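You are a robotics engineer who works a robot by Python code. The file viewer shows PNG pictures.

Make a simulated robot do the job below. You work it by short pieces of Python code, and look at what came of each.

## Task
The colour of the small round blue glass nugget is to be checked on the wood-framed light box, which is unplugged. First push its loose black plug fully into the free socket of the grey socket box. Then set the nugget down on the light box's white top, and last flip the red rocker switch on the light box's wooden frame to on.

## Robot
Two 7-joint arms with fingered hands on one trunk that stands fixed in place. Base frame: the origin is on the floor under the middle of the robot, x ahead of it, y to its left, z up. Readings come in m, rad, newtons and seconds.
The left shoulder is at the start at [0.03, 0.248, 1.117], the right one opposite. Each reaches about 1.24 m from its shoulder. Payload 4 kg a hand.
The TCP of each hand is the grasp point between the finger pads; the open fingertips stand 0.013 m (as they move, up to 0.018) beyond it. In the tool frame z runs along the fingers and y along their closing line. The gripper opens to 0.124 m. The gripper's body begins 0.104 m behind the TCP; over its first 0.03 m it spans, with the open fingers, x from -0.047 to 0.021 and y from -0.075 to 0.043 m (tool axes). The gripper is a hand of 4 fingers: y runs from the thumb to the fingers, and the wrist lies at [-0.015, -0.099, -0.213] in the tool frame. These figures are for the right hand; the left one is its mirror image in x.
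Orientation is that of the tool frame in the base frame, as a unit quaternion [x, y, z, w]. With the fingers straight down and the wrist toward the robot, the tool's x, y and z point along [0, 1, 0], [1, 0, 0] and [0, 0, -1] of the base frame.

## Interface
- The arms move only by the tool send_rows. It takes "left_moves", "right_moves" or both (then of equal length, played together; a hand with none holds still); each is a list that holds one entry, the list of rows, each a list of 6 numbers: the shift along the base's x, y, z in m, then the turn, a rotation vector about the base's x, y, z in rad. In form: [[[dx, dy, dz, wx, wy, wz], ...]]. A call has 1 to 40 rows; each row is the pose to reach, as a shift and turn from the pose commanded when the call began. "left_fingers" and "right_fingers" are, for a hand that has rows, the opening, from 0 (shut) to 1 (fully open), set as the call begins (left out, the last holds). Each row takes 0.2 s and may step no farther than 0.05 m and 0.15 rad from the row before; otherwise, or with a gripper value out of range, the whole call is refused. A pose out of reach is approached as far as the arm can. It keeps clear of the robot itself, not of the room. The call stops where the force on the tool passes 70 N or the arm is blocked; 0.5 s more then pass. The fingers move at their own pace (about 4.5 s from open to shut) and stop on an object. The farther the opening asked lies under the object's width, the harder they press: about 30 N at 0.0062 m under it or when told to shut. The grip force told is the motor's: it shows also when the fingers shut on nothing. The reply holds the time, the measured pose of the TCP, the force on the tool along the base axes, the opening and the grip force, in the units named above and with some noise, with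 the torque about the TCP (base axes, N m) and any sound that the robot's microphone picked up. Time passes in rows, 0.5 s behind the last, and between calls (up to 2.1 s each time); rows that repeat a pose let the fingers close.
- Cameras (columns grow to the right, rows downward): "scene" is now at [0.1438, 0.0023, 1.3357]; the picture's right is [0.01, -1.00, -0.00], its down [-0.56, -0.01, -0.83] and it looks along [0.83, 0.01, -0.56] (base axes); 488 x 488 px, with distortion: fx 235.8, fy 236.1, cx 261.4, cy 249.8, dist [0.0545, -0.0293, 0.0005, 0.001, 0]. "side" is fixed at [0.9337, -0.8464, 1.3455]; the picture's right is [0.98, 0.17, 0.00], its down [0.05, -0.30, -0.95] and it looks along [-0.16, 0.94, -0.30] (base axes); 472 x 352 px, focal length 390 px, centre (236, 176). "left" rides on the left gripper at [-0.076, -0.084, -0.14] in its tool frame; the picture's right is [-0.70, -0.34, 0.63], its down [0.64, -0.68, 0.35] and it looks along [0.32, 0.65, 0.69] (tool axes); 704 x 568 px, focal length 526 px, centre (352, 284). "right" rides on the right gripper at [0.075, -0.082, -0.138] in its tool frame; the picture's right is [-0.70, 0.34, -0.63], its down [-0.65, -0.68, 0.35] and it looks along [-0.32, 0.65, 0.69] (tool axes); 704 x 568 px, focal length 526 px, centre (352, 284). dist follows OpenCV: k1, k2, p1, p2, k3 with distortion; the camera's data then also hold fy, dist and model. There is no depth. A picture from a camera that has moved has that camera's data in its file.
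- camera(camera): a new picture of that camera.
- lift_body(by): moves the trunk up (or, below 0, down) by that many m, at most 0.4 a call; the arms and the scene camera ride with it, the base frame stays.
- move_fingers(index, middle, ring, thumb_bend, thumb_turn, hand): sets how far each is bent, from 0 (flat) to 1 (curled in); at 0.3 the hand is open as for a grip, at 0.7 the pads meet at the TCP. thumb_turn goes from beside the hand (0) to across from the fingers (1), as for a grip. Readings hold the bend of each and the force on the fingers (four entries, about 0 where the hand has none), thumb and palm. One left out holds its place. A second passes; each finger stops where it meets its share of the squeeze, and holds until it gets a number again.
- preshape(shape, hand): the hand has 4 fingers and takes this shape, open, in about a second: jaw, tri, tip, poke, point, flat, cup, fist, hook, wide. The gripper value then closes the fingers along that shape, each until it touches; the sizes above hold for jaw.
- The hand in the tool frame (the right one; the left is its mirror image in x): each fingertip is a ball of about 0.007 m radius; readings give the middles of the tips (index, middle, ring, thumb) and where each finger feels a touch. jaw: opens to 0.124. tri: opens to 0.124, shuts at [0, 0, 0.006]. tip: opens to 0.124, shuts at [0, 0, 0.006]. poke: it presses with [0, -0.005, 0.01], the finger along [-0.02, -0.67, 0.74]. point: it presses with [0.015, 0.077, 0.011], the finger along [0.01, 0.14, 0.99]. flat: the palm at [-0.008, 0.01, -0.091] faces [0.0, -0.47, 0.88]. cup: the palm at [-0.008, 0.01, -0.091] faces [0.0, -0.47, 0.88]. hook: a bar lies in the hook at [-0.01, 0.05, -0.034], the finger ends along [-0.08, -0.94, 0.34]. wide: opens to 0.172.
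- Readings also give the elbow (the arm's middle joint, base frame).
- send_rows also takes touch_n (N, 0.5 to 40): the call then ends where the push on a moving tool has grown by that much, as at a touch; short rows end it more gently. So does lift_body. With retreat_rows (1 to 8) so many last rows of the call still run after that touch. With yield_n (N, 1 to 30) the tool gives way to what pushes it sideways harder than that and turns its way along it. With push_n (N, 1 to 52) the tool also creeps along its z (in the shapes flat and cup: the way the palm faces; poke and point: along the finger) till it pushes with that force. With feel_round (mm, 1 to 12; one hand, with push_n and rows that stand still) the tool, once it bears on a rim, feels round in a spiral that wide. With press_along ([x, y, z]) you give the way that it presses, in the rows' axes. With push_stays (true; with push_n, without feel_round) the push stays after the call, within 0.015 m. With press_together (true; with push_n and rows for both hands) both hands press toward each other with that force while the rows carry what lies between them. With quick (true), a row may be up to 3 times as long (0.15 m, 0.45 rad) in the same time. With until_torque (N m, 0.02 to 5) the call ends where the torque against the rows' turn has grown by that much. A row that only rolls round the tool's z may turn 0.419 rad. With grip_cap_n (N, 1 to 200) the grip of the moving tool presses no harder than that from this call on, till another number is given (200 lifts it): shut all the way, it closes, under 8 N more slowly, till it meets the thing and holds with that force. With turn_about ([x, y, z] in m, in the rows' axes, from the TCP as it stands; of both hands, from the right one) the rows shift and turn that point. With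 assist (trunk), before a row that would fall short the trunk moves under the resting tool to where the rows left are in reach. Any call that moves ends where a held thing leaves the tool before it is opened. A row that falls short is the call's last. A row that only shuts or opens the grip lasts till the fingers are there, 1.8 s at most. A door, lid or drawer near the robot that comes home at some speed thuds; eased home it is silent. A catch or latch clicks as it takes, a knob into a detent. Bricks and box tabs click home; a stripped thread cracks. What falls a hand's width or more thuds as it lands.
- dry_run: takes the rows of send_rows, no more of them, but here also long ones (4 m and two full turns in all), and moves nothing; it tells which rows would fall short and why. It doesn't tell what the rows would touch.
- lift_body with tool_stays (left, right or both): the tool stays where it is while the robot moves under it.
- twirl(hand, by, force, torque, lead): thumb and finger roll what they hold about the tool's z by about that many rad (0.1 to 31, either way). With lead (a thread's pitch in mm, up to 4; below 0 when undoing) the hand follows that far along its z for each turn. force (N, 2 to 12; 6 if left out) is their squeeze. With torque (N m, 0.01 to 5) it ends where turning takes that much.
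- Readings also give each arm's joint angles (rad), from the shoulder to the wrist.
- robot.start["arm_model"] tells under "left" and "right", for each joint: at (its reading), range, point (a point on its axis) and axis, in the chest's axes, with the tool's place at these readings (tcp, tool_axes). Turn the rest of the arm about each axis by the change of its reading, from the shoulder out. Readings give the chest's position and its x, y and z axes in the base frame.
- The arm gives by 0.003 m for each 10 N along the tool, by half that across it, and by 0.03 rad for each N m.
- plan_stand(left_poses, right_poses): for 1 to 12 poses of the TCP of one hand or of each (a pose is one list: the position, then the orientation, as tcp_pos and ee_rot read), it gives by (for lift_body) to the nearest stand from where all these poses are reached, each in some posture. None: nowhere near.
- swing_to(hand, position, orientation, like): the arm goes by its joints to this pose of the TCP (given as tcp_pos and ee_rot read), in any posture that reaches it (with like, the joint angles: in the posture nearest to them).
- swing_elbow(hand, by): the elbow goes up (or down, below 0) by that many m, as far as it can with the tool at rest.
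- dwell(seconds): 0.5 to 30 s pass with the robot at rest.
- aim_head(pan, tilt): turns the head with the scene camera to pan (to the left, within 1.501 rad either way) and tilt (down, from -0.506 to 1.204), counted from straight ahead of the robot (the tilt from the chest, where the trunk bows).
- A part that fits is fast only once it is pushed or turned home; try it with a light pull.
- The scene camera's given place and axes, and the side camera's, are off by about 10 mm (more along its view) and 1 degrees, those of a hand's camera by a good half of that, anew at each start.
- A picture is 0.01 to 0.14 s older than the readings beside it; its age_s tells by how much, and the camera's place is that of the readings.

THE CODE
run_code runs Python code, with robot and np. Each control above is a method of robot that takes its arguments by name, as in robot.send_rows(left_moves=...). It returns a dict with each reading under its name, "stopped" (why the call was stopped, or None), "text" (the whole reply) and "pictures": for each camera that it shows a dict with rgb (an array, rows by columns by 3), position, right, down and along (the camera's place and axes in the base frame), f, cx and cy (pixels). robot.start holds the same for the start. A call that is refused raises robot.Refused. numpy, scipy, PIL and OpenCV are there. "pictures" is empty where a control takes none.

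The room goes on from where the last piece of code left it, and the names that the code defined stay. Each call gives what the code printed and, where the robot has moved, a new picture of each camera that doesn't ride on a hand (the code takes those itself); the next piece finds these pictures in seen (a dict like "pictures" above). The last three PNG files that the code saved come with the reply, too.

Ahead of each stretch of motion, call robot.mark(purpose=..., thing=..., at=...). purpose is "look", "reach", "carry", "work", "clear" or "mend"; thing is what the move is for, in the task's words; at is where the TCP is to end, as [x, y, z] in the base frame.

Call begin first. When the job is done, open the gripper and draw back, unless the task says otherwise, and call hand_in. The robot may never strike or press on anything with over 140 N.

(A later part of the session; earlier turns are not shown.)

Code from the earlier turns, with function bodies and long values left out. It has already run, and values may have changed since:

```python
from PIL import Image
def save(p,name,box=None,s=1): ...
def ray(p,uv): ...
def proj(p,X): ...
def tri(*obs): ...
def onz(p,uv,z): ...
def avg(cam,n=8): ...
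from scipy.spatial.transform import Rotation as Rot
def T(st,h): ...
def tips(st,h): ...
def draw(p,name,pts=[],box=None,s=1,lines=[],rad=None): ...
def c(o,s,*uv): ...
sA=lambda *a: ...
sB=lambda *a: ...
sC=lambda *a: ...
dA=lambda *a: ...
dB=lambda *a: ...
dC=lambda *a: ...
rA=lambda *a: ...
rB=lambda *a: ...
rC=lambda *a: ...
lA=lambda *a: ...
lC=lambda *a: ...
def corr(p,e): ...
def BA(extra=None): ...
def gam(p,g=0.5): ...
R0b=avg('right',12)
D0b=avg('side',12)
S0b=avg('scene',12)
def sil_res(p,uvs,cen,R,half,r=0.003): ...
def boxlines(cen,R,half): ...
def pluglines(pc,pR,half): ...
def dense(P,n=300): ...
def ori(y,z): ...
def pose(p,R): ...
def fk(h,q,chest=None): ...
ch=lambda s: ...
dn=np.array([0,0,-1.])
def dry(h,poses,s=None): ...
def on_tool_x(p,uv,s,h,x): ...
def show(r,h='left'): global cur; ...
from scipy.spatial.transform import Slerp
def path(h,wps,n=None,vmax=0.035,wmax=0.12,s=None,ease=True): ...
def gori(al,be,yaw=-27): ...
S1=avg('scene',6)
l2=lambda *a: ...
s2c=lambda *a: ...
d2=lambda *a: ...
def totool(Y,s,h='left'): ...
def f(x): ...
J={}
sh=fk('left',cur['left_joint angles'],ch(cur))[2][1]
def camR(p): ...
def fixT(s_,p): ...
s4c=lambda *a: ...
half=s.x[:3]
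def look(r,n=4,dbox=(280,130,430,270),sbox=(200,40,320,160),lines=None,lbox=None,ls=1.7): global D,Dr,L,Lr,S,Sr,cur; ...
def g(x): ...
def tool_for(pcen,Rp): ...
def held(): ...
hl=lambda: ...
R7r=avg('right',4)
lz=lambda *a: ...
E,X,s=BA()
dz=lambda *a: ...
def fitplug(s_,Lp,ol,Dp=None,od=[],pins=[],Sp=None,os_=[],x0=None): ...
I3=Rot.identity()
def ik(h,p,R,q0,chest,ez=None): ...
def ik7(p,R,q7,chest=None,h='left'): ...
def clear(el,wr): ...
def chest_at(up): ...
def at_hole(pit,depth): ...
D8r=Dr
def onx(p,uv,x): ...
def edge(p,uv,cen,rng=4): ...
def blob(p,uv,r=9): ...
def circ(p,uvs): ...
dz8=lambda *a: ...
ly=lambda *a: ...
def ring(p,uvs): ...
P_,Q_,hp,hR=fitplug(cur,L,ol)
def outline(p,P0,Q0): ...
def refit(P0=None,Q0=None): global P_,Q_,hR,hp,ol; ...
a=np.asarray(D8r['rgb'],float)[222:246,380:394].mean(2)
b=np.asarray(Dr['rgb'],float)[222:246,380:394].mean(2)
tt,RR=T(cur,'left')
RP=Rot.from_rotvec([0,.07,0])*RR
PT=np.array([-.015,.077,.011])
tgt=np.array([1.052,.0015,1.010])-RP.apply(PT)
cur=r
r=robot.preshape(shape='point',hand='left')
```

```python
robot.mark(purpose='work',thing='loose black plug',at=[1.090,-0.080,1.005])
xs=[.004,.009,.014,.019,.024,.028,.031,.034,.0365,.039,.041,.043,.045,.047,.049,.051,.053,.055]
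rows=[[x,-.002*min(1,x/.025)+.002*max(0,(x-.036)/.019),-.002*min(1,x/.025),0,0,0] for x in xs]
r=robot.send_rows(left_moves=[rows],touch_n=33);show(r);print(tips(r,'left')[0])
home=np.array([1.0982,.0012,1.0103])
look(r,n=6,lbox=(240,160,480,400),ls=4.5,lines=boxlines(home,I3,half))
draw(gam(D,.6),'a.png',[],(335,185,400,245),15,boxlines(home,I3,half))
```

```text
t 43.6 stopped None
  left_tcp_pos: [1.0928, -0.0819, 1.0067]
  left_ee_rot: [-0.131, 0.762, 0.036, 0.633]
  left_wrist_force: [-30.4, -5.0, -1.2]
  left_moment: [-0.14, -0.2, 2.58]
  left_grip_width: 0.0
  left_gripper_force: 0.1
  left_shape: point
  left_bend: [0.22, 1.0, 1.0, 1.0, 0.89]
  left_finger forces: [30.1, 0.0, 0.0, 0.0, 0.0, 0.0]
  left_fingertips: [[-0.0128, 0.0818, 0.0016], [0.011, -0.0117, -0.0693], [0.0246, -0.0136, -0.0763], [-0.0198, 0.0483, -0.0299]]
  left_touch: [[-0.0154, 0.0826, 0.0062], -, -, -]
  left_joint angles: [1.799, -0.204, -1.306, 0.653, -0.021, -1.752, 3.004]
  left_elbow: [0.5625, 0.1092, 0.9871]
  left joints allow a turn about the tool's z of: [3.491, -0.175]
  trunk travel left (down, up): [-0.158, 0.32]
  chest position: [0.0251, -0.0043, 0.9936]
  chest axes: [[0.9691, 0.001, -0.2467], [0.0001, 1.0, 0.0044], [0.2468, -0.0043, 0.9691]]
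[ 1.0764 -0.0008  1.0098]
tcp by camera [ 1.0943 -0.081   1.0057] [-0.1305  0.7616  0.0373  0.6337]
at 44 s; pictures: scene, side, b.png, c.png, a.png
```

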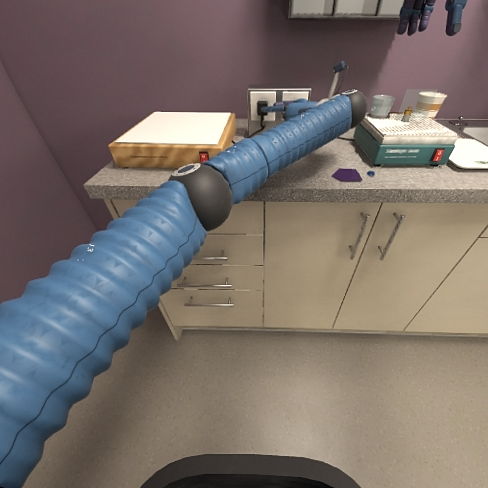

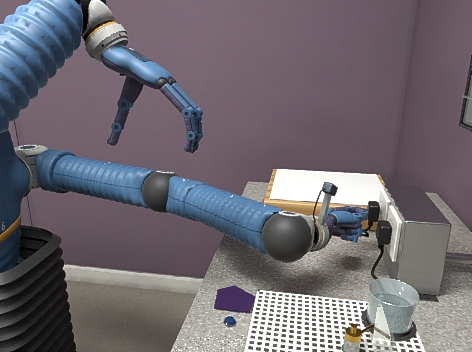

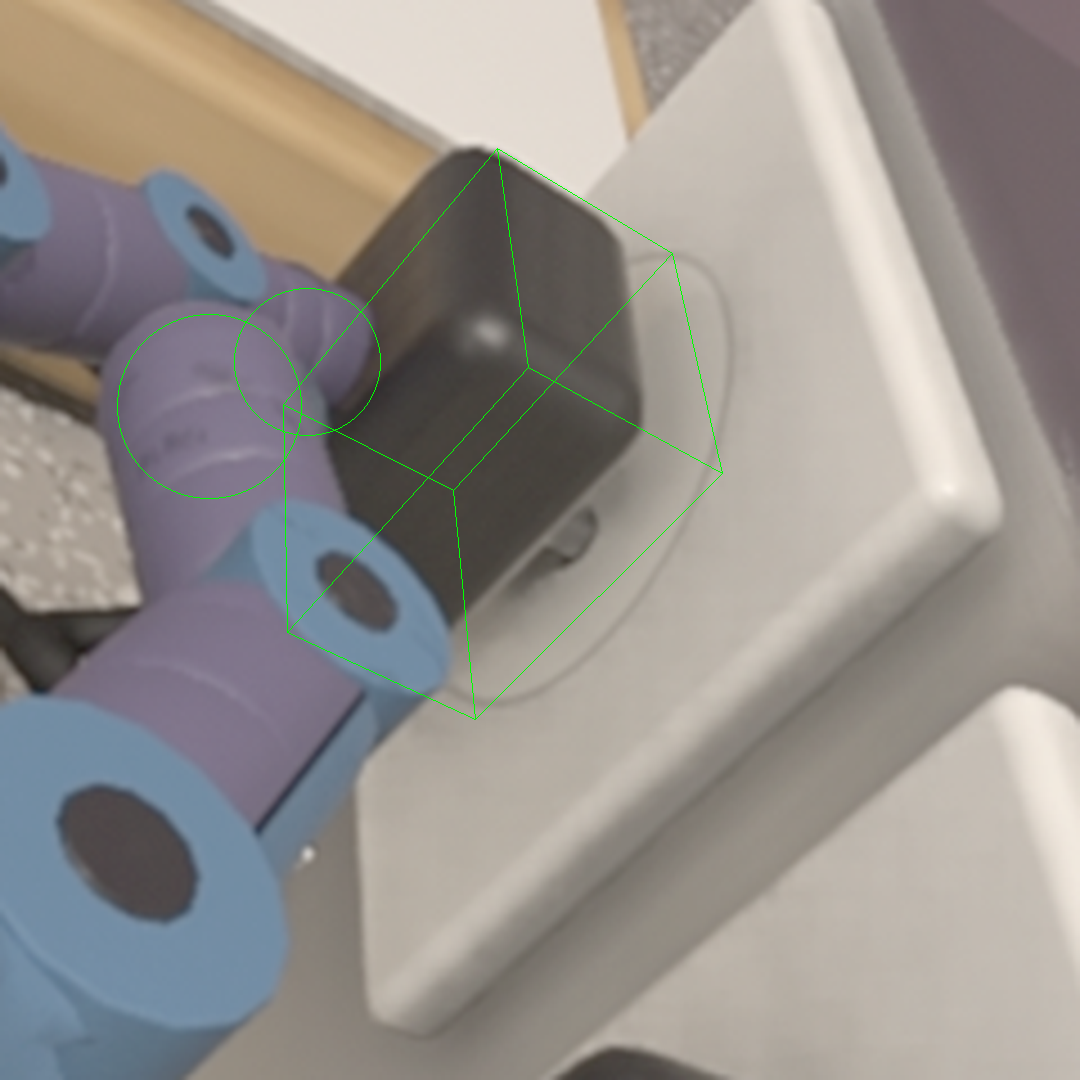

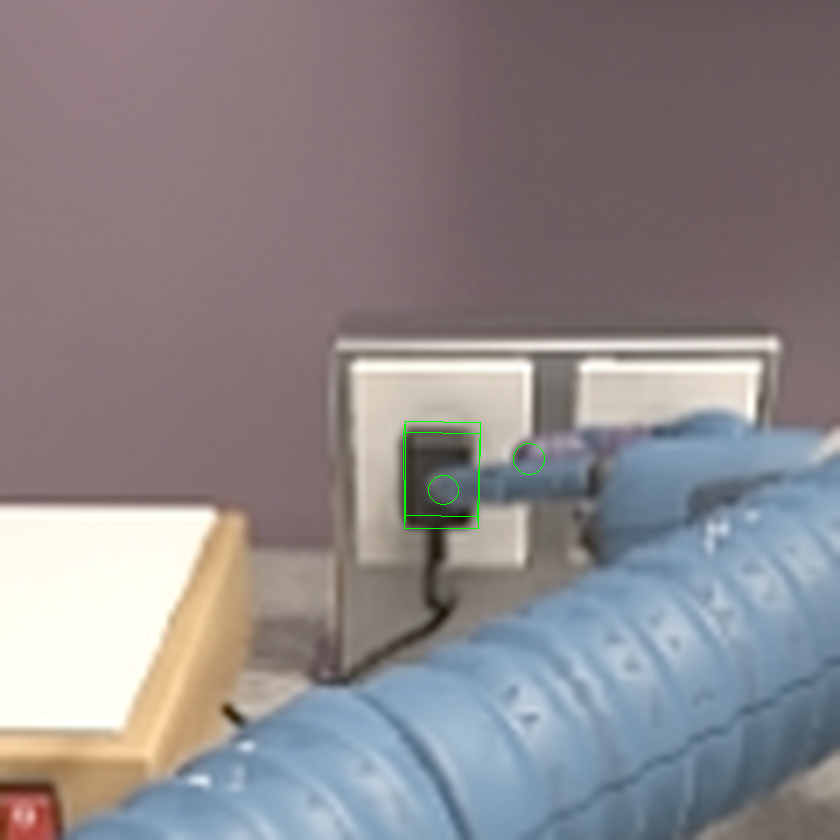

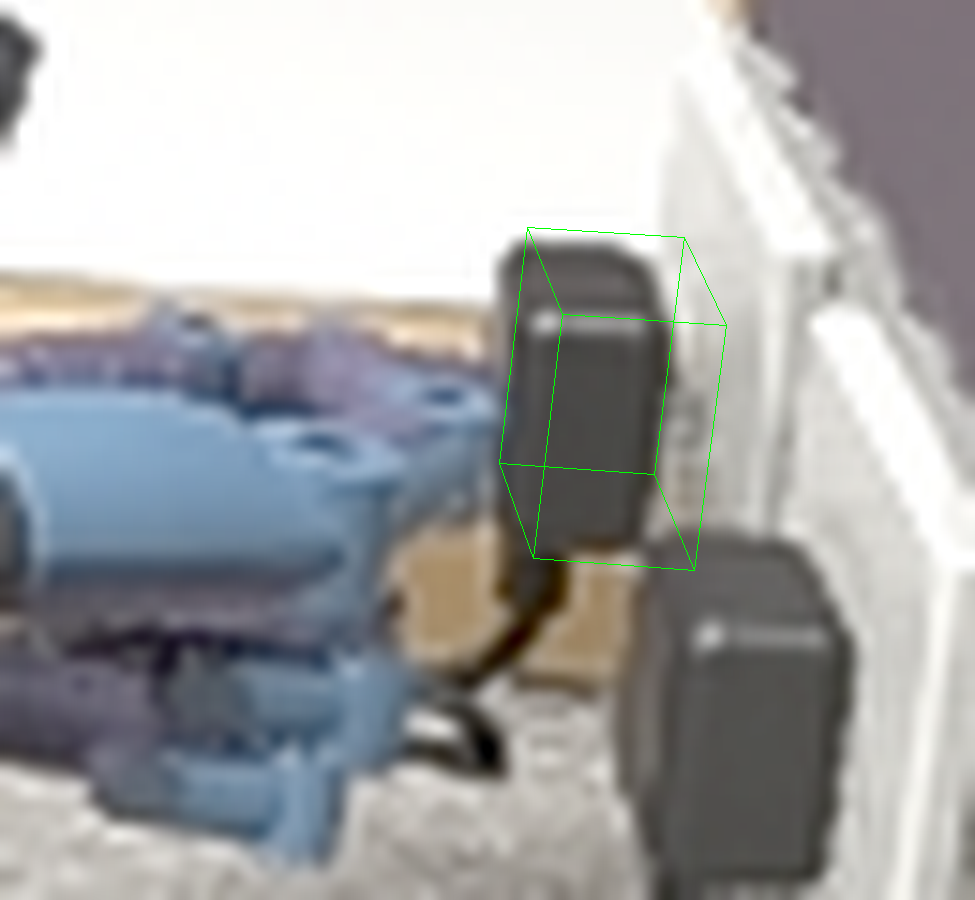

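```python
n=10
rows=[[.014*i/n,-.001*min(1,i/3),0,0,0,0] for i in range(1,n+1)]
r=robot.send_rows(left_moves=[rows],touch_n=20);show(r);print(tips(r,'left')[0])
look(r,n=6,lbox=(240,160,480,400),ls=4.5,lines=boxlines(home,I3,half))
draw(gam(D,.6),'a.png',[],(335,185,400,245),15,boxlines(home,I3,half))
```

```text
t 46.0 stopped None
  left_tcp_pos: [1.1014, -0.0821, 1.0057]
  left_ee_rot: [-0.148, 0.758, 0.047, 0.634]
  left_wrist_force: [-42.6, -6.5, -2.8]
  left_moment: [-0.26, -0.3, 3.79]
  left_grip_width: 0.0
  left_gripper_force: 0.0
  left_shape: point
  left_bend: [0.22, 1.0, 1.0, 1.0, 0.89]
  left_finger forces: [43.7, 0.0, 0.0, 0.0, 0.0, 0.0]
  left_fingertips: [[-0.0155, 0.0824, 0.0015], [0.011, -0.0117, -0.0693], [0.0246, -0.0136, -0.0763], [-0.0198, 0.0483, -0.0299]]
  left_touch: [[-0.0167, 0.0843, 0.0059], -, -, -]
  left_joint angles: [1.815, -0.274, -1.299, 0.501, -0.03, -1.709, 3.023]
  left_elbow: [0.5518, 0.0722, 0.9983]
  left joints allow a turn about the tool's z of: [3.316, -0.175]
  trunk travel left (down, up): [-0.158, 0.32]
  chest position: [0.0244, -0.0042, 0.9938]
  chest axes: [[0.9694, 0.001, -0.2454], [0.0001, 1.0, 0.0047], [0.2454, -0.0046, 0.9694]]
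  heard: snap
[ 1.0818 -0.0007  1.0109]
tcp by camera [ 1.1013 -0.082   1.0046] [-0.1474  0.7575  0.0478  0.6342]
at 46 s; pictures: scene, side, b.png, c.png, a.png
```

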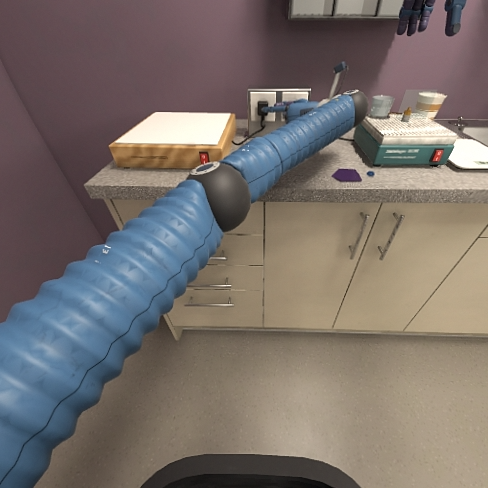

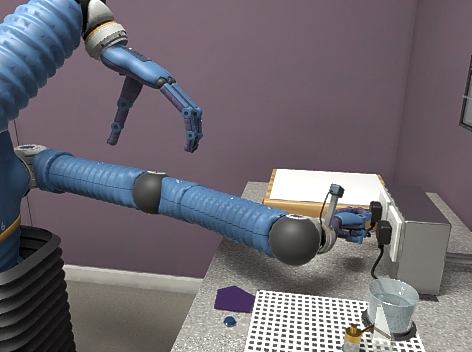

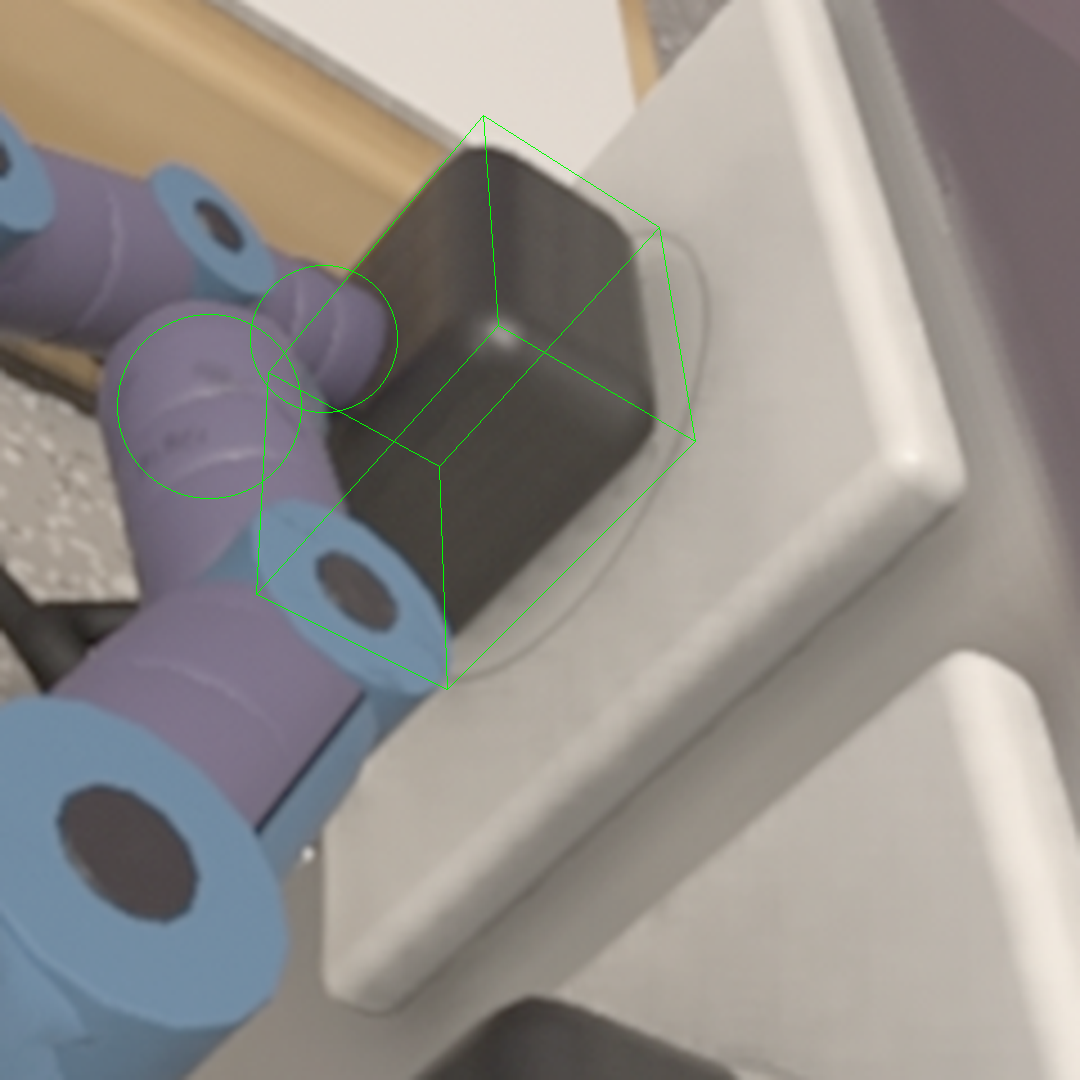

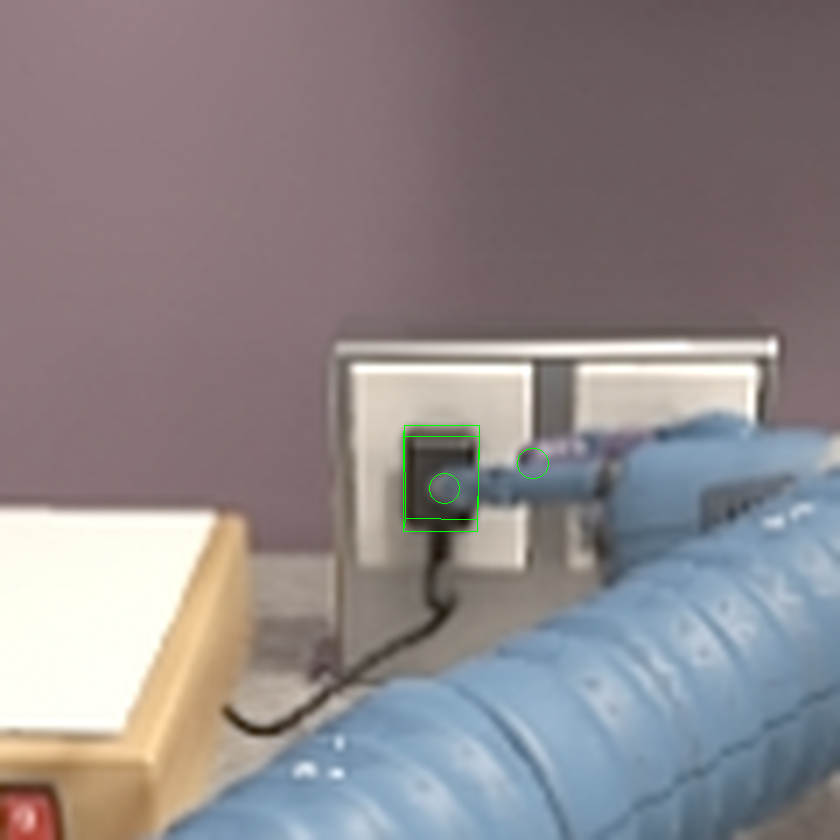

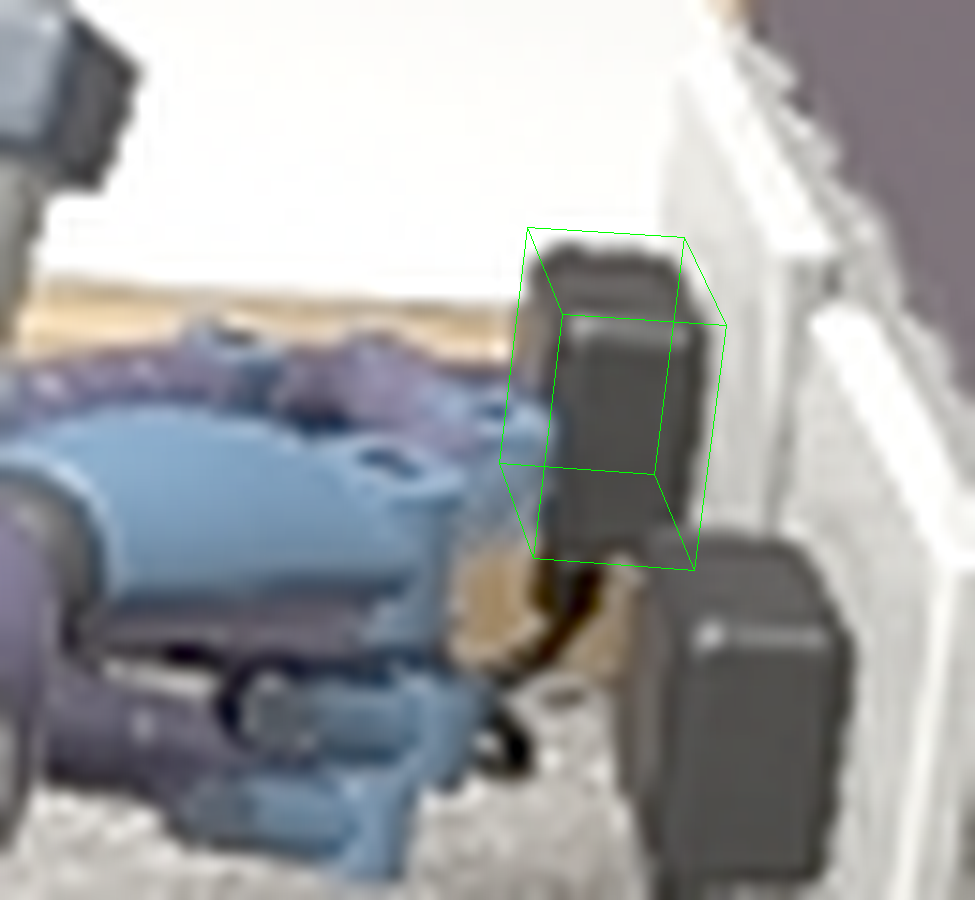

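```python
robot.mark(purpose='clear',thing='loose black plug',at=[1.055,-0.078,1.012])
rows=[[-.008,0,0,0,0,0],[-.022,0,0,0,0,0],[-.04,0,.001,0,0,0],[-.056,.001,.004,0,0,0],[-.064,.002,.007,0,0,0]]
r=robot.send_rows(left_moves=[rows]);show(r)
look(r,n=6,lbox=(280,160,560,440),ls=4,lines=boxlines(home,I3,half))
draw(gam(D,.6),'a.png',[],(335,185,400,255),14,boxlines(home,I3,half)+boxlines(home+[0,-.1035,0],I3,half))
R7=corr(R7r,E['right']);Rc=corr(R0b,E['right']);Dc=corr(D0b,E['side']);Sc=corr(S0b,E['scene']);S1c=corr(S1,E['scene'])
print('grinder bottom FL',tri((Rc,rB(665,368)),(Sc,sA(1214,378)),(R7,(979-704,346))))
print('grinder tray FL',tri((Rc,rB(770,320)),(Sc,sA(1240,285)),(Dc,dA(390,560))))
print('pent',[X[k] for k in('pC','pD')],X['nug'])
save(S1c,'c.png',(190,140,230,175),24)
```

```text
t 47.5 stopped None
  left_tcp_pos: [1.0545, -0.0779, 1.0108]
  left_ee_rot: [-0.101, 0.769, 0.014, 0.632]
  left_wrist_force: [-0.4, -0.1, -0.9]
  left_moment: [0.03, 0.02, -0.03]
  left_grip_width: 0.0
  left_gripper_force: 0.0
  left_shape: point
  left_bend: [0.26, 1.0, 1.0, 1.0, 0.88]
  left_finger forces: [0.0, 0.0, 0.1, 0.0, 0.0, 0.1]
  left_fingertips: [[-0.0156, 0.0738, 0.0056], [0.011, -0.0117, -0.0693], [0.0246, -0.0136, -0.0763], [-0.0205, 0.0468, -0.0299]]
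  left_joint angles: [1.773, -0.07, -1.307, 0.969, -0.009, -1.862, 2.974]
  left_elbow: [0.5727, 0.1759, 0.9741]
  left joints allow a turn about the tool's z of: [3.491, -0.524]
  trunk travel left (down, up): [-0.158, 0.32]
  chest position: [0.0274, -0.0028, 0.9935]
  chest axes: [[0.9684, 0.0007, -0.2493], [0.0001, 1.0, 0.0031], [0.2493, -0.003, 0.9684]]
tcp by camera [ 1.0562 -0.0781  1.0106] [-0.1017  0.7682  0.0151  0.632 ]
grinder bottom FL (array([ 0.8719, -0.3203,  0.9191]), [0.0017, 0.0005, 0.002])
grinder tray FL (array([ 0.8744, -0.3216,  0.9935]), [0.001, 0.0021, 0.0018])
pent [array([ 0.8576, -0.2662,  0.9113]), array([ 0.7919, -0.2655,  0.91  ])] [ 0.8263 -0.298   0.912 ]
at 47 s; pictures: scene, side, b.png, a.png, c.png
```

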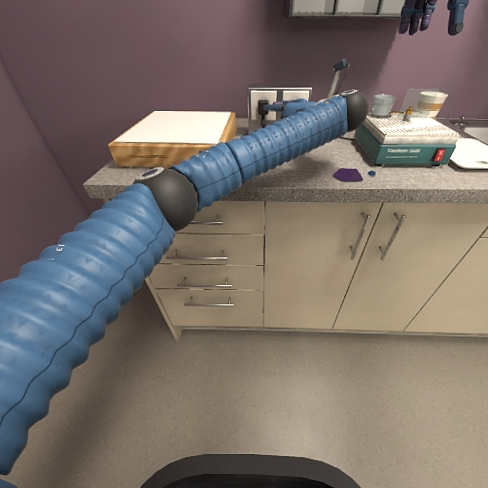

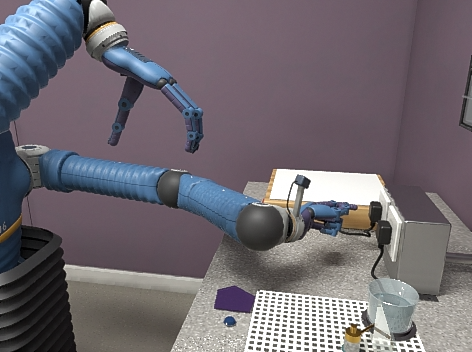

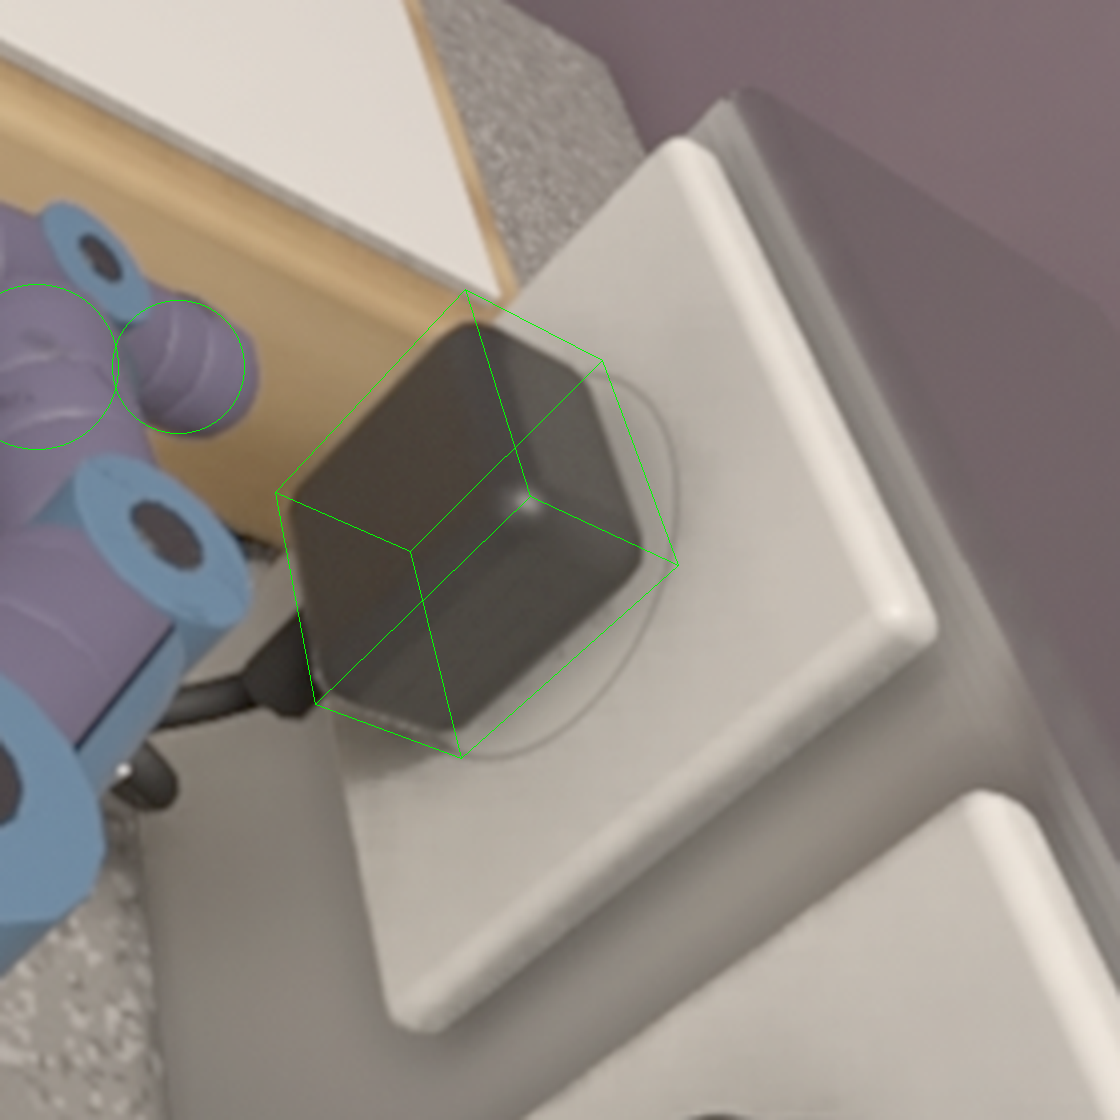

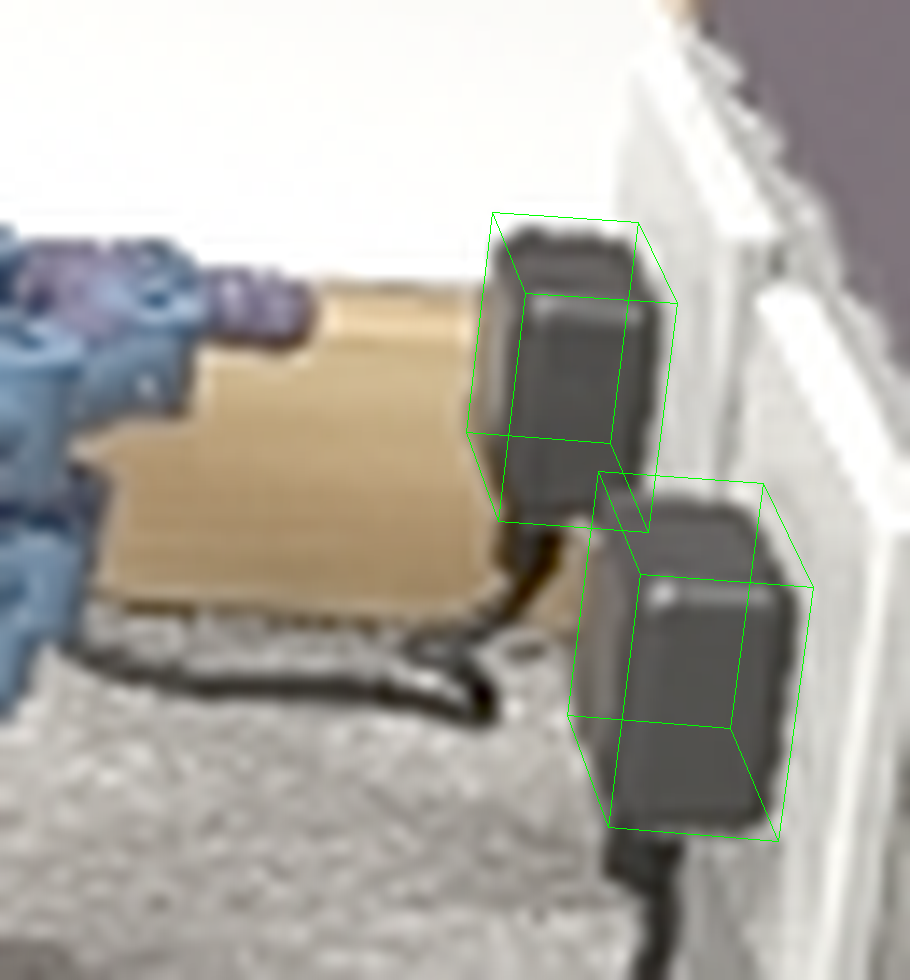

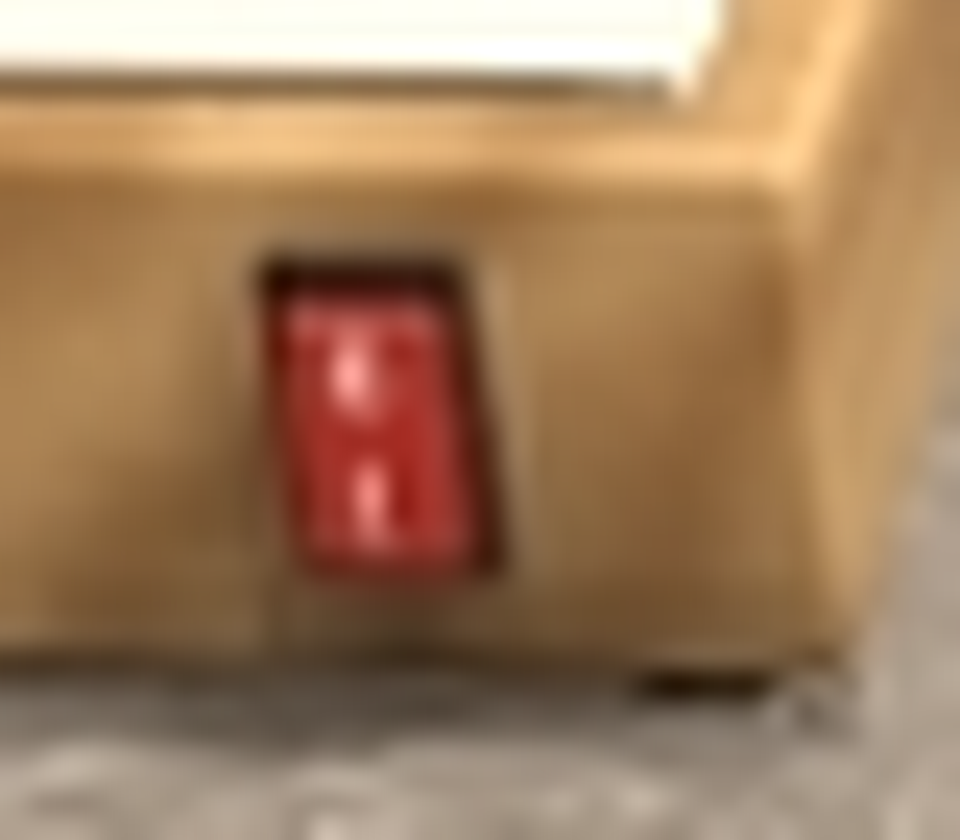

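```python
print('switch',[onx(S1c,c((190,140),24,*q),x) for q,x in [((352,375),.833),((371,510),.831),((255,258),.838),((505,575),.838)]])
RS=Rot.from_euler('z',-22,degrees=True)*Rot.from_euler('y',38,degrees=True)*ori([0,1,0],[1,0,0])
IT=np.array([-.0156,.076,.005])
RL=T(cur,'left')[1];Rm=Slerp([0,1],Rot.concatenate([RL,RS]))(.4)
lw=[(np.array([.94,.09,1.065])-Rm.apply(IT),Rm),(np.array([.78,.33,1.03])-RS.apply(IT),RS)]
print([p+R.apply(J['wrist']) for p,R in lw])
lrows=path('left',lw,vmax=.034);print(len(lrows))
print(robot.dry_run(left_moves=[lrows])['text'])
print(dry('left',lw+[(np.array([.80,.155,.95])-RS.apply(IT),RS),(np.array([.83,.155,.94])-RS.apply(IT),RS)])['text'])
print(cur['right_joint angles'],cur['right_tcp_pos'])
for yaw in(15,25,35,45):
    RN=Rot.from_euler('z',yaw,degrees=True)*ori([1,0,0],dn)
    print(yaw,dry('right',[([.826,-.298,.965],RN),([.826,-.298,.925],RN),([.83,-.2,1.03],RN),([.95,.215,1.03],RN),([.95,.215,.993],RN)])['text'].split('\n')[0])
    print(ik('right',np.array([.826,-.298,.925]),RN,np.array(cur['right_joint angles']),ch(cur))[:2])
```

```text
switch [array([0.833 , 0.1572, 0.9548]), array([0.831 , 0.1569, 0.9407]), array([0.838 , 0.1671, 0.9654]), array([0.838 , 0.1445, 0.9307])]
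[array([ 0.7192, -0.0743,  1.123 ]), array([0.5377, 0.2392, 1.1401])]
20
every row is in reach
left fingertips at the last pose, as now bent (base frame): [[0.779, 0.328, 1.03], [0.677, 0.277, 1.057], [0.664, 0.281, 1.049], [0.745, 0.313, 1.056]]
every row is in reach
left fingertips at the last pose, as now bent (base frame): [[0.829, 0.153, 0.94], [0.727, 0.102, 0.967], [0.714, 0.106, 0.959], [0.795, 0.138, 0.966]]
[2.091, 0.78, -0.993, 1.808, -1.772, 1.923, -2.229] [0.6857, -0.2444, 1.2031]
15 right hand would fall short: row 3, 4, 5 (row 3: the arm would meet the other arm; short by 0.117 m and 0.0 rad; another posture of the arm reaches the last pose; with assist the robot looks for a place from which the rows are in reach)
(array([ 1.7023,  0.9154, -1.0988,  1.7704, -1.907 ,  1.4063, -2.6053]), array([ 0.4029, -0.644 ,  0.9614]))
25 right hand would fall short: row 1, 2, 3, 4, 5 (row 1: the arm would meet the other arm; short by 0.116 m and 0.175 rad; another posture of the arm reaches the last pose; with assist the robot looks for a place from which the rows are in reach)
(array([ 1.6753,  0.9149, -1.0596,  1.7422, -1.8143,  1.3711, -2.8028]), array([ 0.402 , -0.6442,  0.9535]))
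35 right hand would fall short: row 1, 2, 3, 4, 5 (row 1: the arm would meet the other arm; short by 0.126 m and 0.279 rad; another posture of the arm reaches the last pose; with assist the robot looks for a place from which the rows are in reach)
(array([ 1.6439,  0.9043, -1.0113,  1.7068, -1.72  ,  1.3654, -3.0049]), array([ 0.4045, -0.641 ,  0.9436]))
45 right hand would fall short: row 1, 2, 3, 4, 5 (row 1: the arm would meet the other arm; short by 0.13 m and 0.367 rad; another posture of the arm reaches the last pose; with assist the robot looks for a place from which the rows are in reach)
(array([ 1.6101,  0.8832, -0.9555,  1.665 , -1.6312,  1.3903, -3.2048]), array([ 0.4104, -0.6343,  0.9322]))
at 47 s; pictures: scene, side
```

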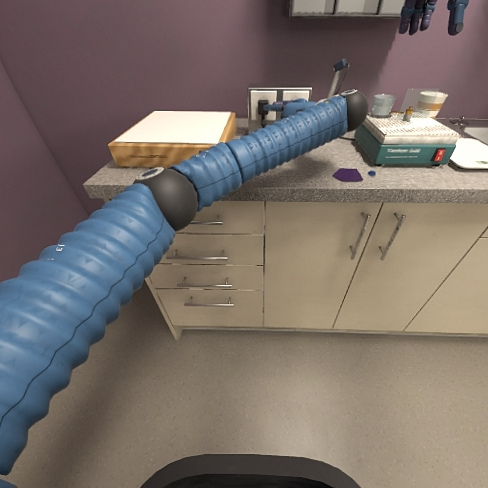

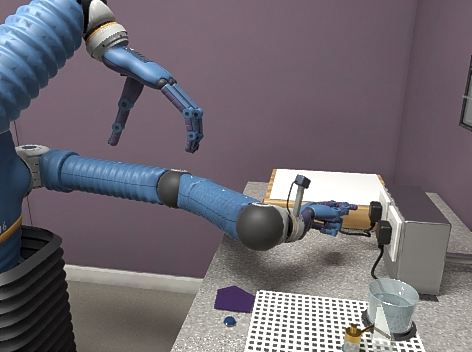

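```python
robot.mark(purpose='clear',thing='loose black plug',at=lw[-1][0].tolist())
r=robot.send_rows(left_moves=[lrows]);show(r)
RN=Rot.from_euler('z',25,degrees=True)*ori([1,0,0],dn)
NUG=X['nug'].copy()
q=dry('right',[([NUG[0],NUG[1],.965],RN),([NUG[0],NUG[1],.925],RN),([.83,-.2,1.03],RN),([.95,.215,1.03],RN),([.95,.215,.993],RN)])['text'];print(q)
if r['stopped'] is None and q.startswith('every'):
    robot.mark(purpose='reach',thing='small round blue glass nugget',at=[float(NUG[0]),float(NUG[1]),.925])
    rows=path('right',[([.80,-.287,1.07],Rot.from_euler('z',20,degrees=True)*ori([1,0,0],dn)),([NUG[0],NUG[1],.965],RN)],n=16)
    r=robot.send_rows(right_moves=[rows],right_fingers=0.28);show(r,'right')
def lookR(r,pts=[],rbox=(200,200,560,560),dbox=(180,240,300,352)):
    global Rr,Rp,Dr,D,Sr,S
    Rr=avg('right',3);Dr=avg('side',6);Sr=avg('scene',4);Rp=corr(Rr,E['right']);D=corr(Dr,E['side']);S=corr(Sr,E['scene'])
    tp=tips(r,'right');print(tp)
    ln=[(np.array(p)-a,np.array(p)+a) for p in pts for a in np.diag([.01,.01,.005])]
    draw(gam(Rp,.7),'a.png',tp,rbox,3,ln,rad=.007);draw(gam(D,.7),'b.png',tp,dbox,9,ln,rad=.007)
lookR(r,[NUG])
LW=corr(avg('left',2),E['left']);save(LW,'c.png')
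```

```text
t 52.6 stopped None
  left_tcp_pos: [0.7372, 0.2645, 1.0199]
  left_ee_rot: [0.169, 0.882, -0.086, 0.431]
  left_wrist_force: [0.6, -0.1, -0.2]
  left_moment: [0.02, -0.01, -0.01]
  left_grip_width: 0.0
  left_gripper_force: 0.1
  left_shape: point
  left_bend: [0.25, 1.0, 1.0, 1.0, 0.88]
  left_finger forces: [0.0, 0.1, 0.1, 0.0, 0.0, 0.0]
  left_fingertips: [[-0.0153, 0.0773, 0.005], [0.011, -0.0117, -0.0693], [0.0246, -0.0136, -0.0763], [-0.0203, 0.0476, -0.0315]]
  left_joint angles: [1.785, 0.995, -1.159, 2.253, 0.707, -1.803, 2.484]
  left_elbow: [0.3718, 0.6651, 0.9938]
  left joints allow a turn about the tool's z of: [1.92, -0.524]
  trunk travel left (down, up): [-0.158, 0.32]
  chest position: [0.0272, 0.0008, 0.9937]
  chest axes: [[0.9689, 0.0, -0.2473], [-0.0001, 1.0, -0.0003], [0.2473, 0.0003, 0.9689]]
every row is in reach
right fingertips at the last pose, as now bent (base frame): [[1.008, 0.252, 0.99], [1.015, 0.236, 0.99], [1.023, 0.221, 0.995], [0.886, 0.186, 0.994]]
t 56.7 stopped None
  right_tcp_pos: [0.8261, -0.2993, 0.967]
  right_ee_rot: [0.539, 0.842, -0.001, 0.001]
  right_wrist_force: [0.5, 0.1, -0.3]
  right_moment: [0.02, 0.0, 0.01]
  right_grip_width: 0.0347
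  right_gripper_force: 0.0
  right_shape: jaw
  right_bend: [0.59, 0.59, 0.59, 0.59, 1.0]
  right_finger forces: [0.0, 0.0, 0.1, 0.1, 0.0, 0.0]
  right_fingertips: [[0.0079, 0.0233, 0.0044], [-0.0088, 0.0233, 0.0057], [-0.025, 0.0249, 0.0], [0.0003, -0.0251, 0.0066]]
  right_joint angles: [1.812, 0.927, -1.169, 1.712, -1.742, 1.354, -2.8]
  right_elbow: [0.3985, -0.6452, 0.998]
  right joints allow a turn about the tool's z of: [6.109, -0.175]
  trunk travel left (down, up): [-0.158, 0.32]
  chest position: [0.0274, 0.0003, 0.9936]
  chest axes: [[0.9689, 0.0, -0.2476], [0.0, 1.0, 0.0002], [0.2476, -0.0002, 0.9689]]
[[ 0.844  -0.2824  0.9626]
 [ 0.8509 -0.2976  0.9613]
 [ 0.8592 -0.3116  0.9671]
 [ 0.8032 -0.3096  0.9604]]
at 57 s; pictures: scene, side, a.png, b.png, c.png
```

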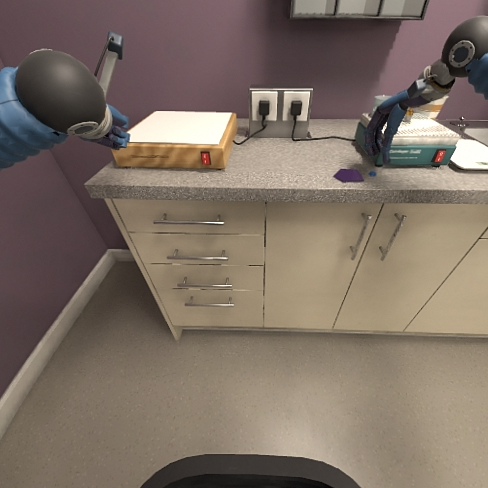

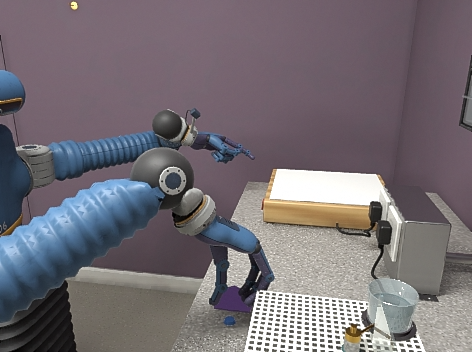

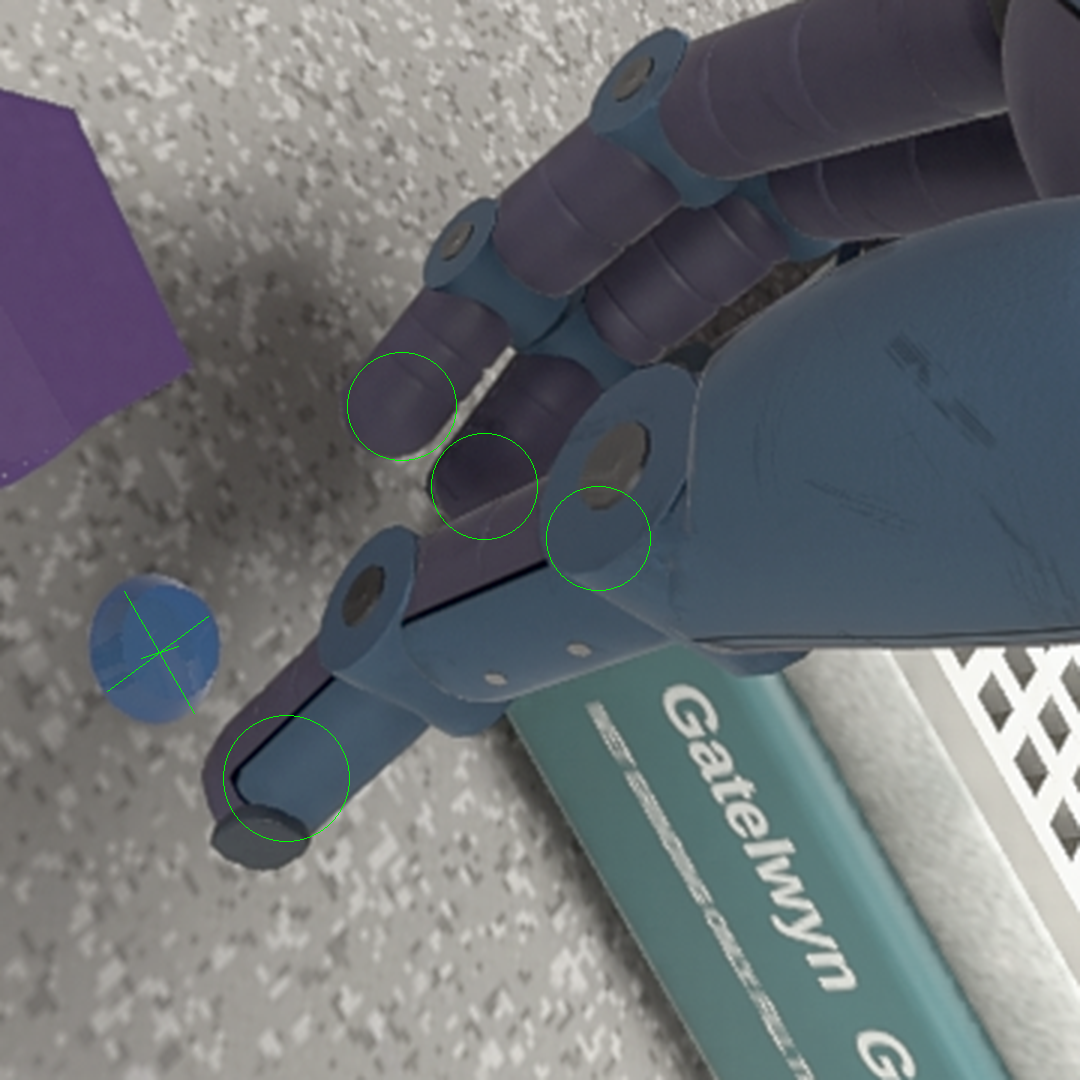

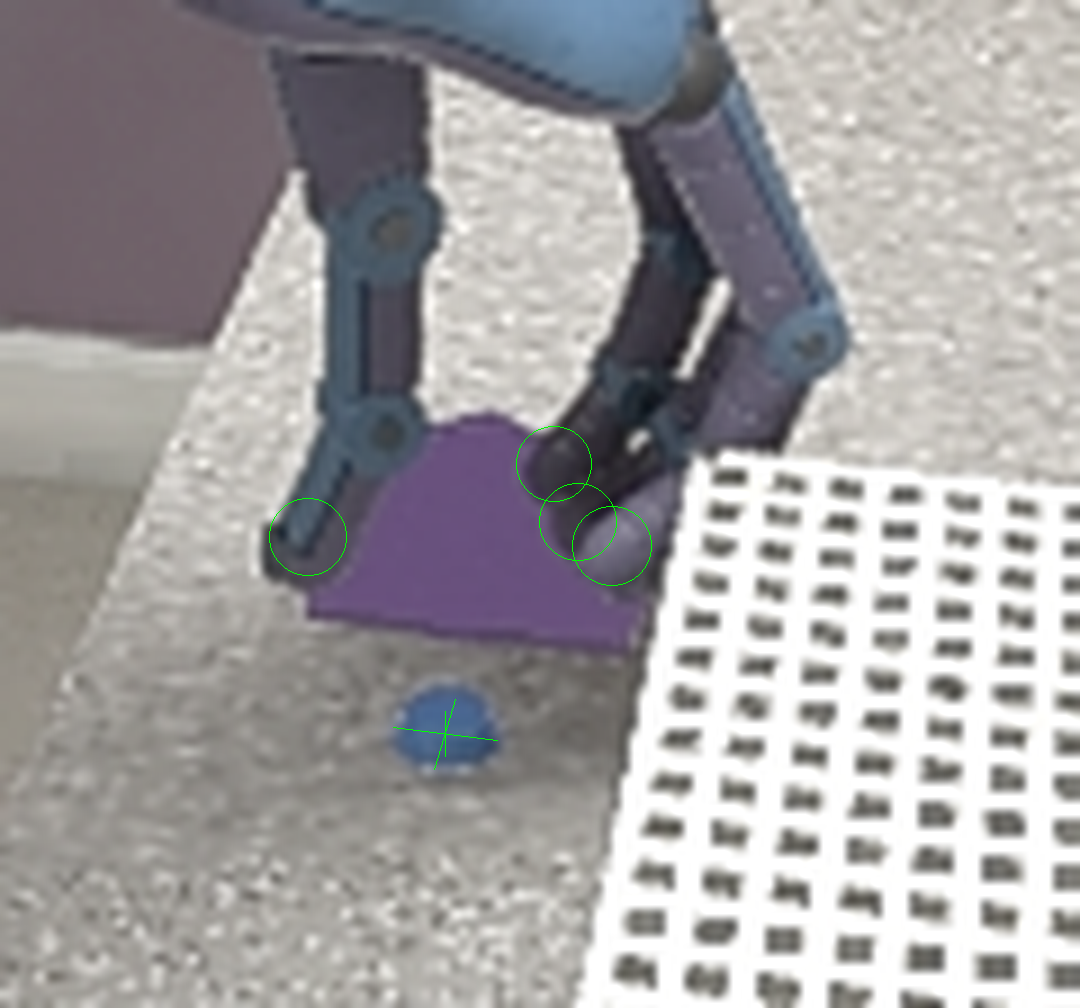

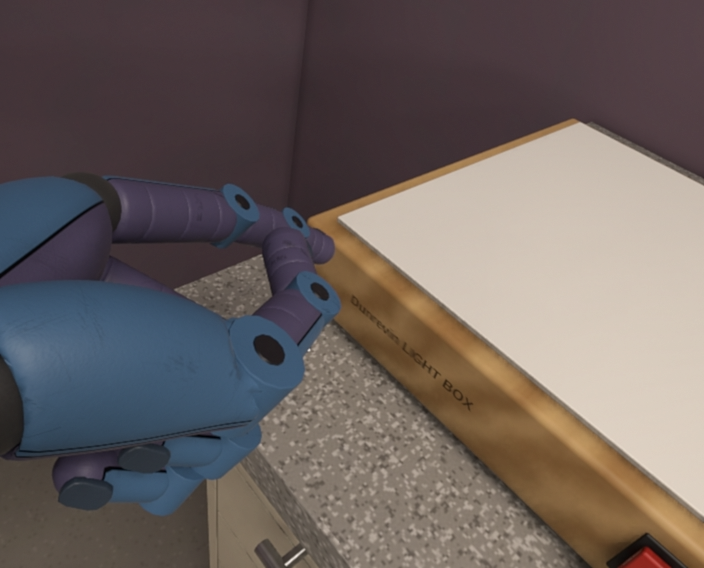

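```python
sN=cur;RNr=Rr
Nn,e=tri((Rp,c((200,200),3,155,649)),(D,c((180,240),9,446,727)),(Rc,rB(545,439)));print(Nn,e)
print('pent',tri((Rp,c((200,200),3,192,369)),(D,c((180,240),9,628,655)),(Rc,rB(518,323))))
d9=lambda *a:c((180,240),9,*a)
rM=on_tool_x(D,d9(702,85),sN,'right',-.046);rP=on_tool_x(D,d9(812,345),sN,'right',-.040);print(rM,rP)
rM[0]+=.009;rP[0]+=.009
g0=onz(D,d9(697,455),.9935);g1=onz(D,d9(1080,490),.9935);print(g0,g1)
for tilt in(0,5,8,11):
    R_=RN*Rot.from_rotvec([0,-np.radians(tilt),0]);p=np.array([Nn[0],Nn[1],.922])
    Ps=p+R_.apply(rM+np.linspace(0,1,21)[:,None]*(rP-rM))
    d=np.linalg.norm(np.c_[np.maximum(.872-Ps[:,0],0),np.maximum(Ps[:,1]+.319,0),np.maximum(Ps[:,2]-.995,0)],axis=1).min()-.009
    print(tilt,d,p+R_.apply([-.015,-.099,-.213]),ik('right',p,R_,np.array(cur['right_joint angles']),ch(cur))[:2])
    print(dry('right',[(p,R_),([.83,-.2,1.03],R_),([.95,.215,1.03],R_),([.95,.215,.993],R_)])['text'].split('\n')[0])
```

```text
[ 0.826  -0.2973  0.9128] [0.0005, 0.0004, 0.0004]
pent (array([ 0.8568, -0.2655,  0.9101]), [0.0005, 0.0006, 0.0002])
[-0.046   0.0327 -0.1014] [-0.04    0.0557 -0.0454]
[ 0.8749 -0.3201  0.9935] [ 0.9402 -0.3184  0.9935]
0 0.00036775241606322277 [ 0.7426 -0.3527  1.135 ] (array([ 1.7592,  0.9434, -1.1871,  1.739 , -1.7669,  1.3015, -2.7931]), array([ 0.3935, -0.6496,  0.9811]))
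every row is in reach
5 0.006781716011615832 [ 0.7347 -0.3359  1.1355] (array([ 1.7768,  0.9365, -1.2102,  1.7663, -1.8394,  1.3243, -2.7882]), array([ 0.3965, -0.6471,  0.9861]))
every row is in reach
8 0.010588909729286269 [ 0.73   -0.3257  1.135 ] (array([ 1.7865,  0.932 , -1.2242,  1.7825, -1.8829,  1.3388, -2.786 ]), array([ 0.3984, -0.6455,  0.9888]))
every row is in reach
11 0.01425123805449858 [ 0.7253 -0.3156  1.1339] (array([ 1.7956,  0.9272, -1.2382,  1.7985, -1.9265,  1.3537, -2.7844]), array([ 0.4004, -0.6438,  0.9914]))
every row is in reach
at 57 s; pictures: scene, side
```

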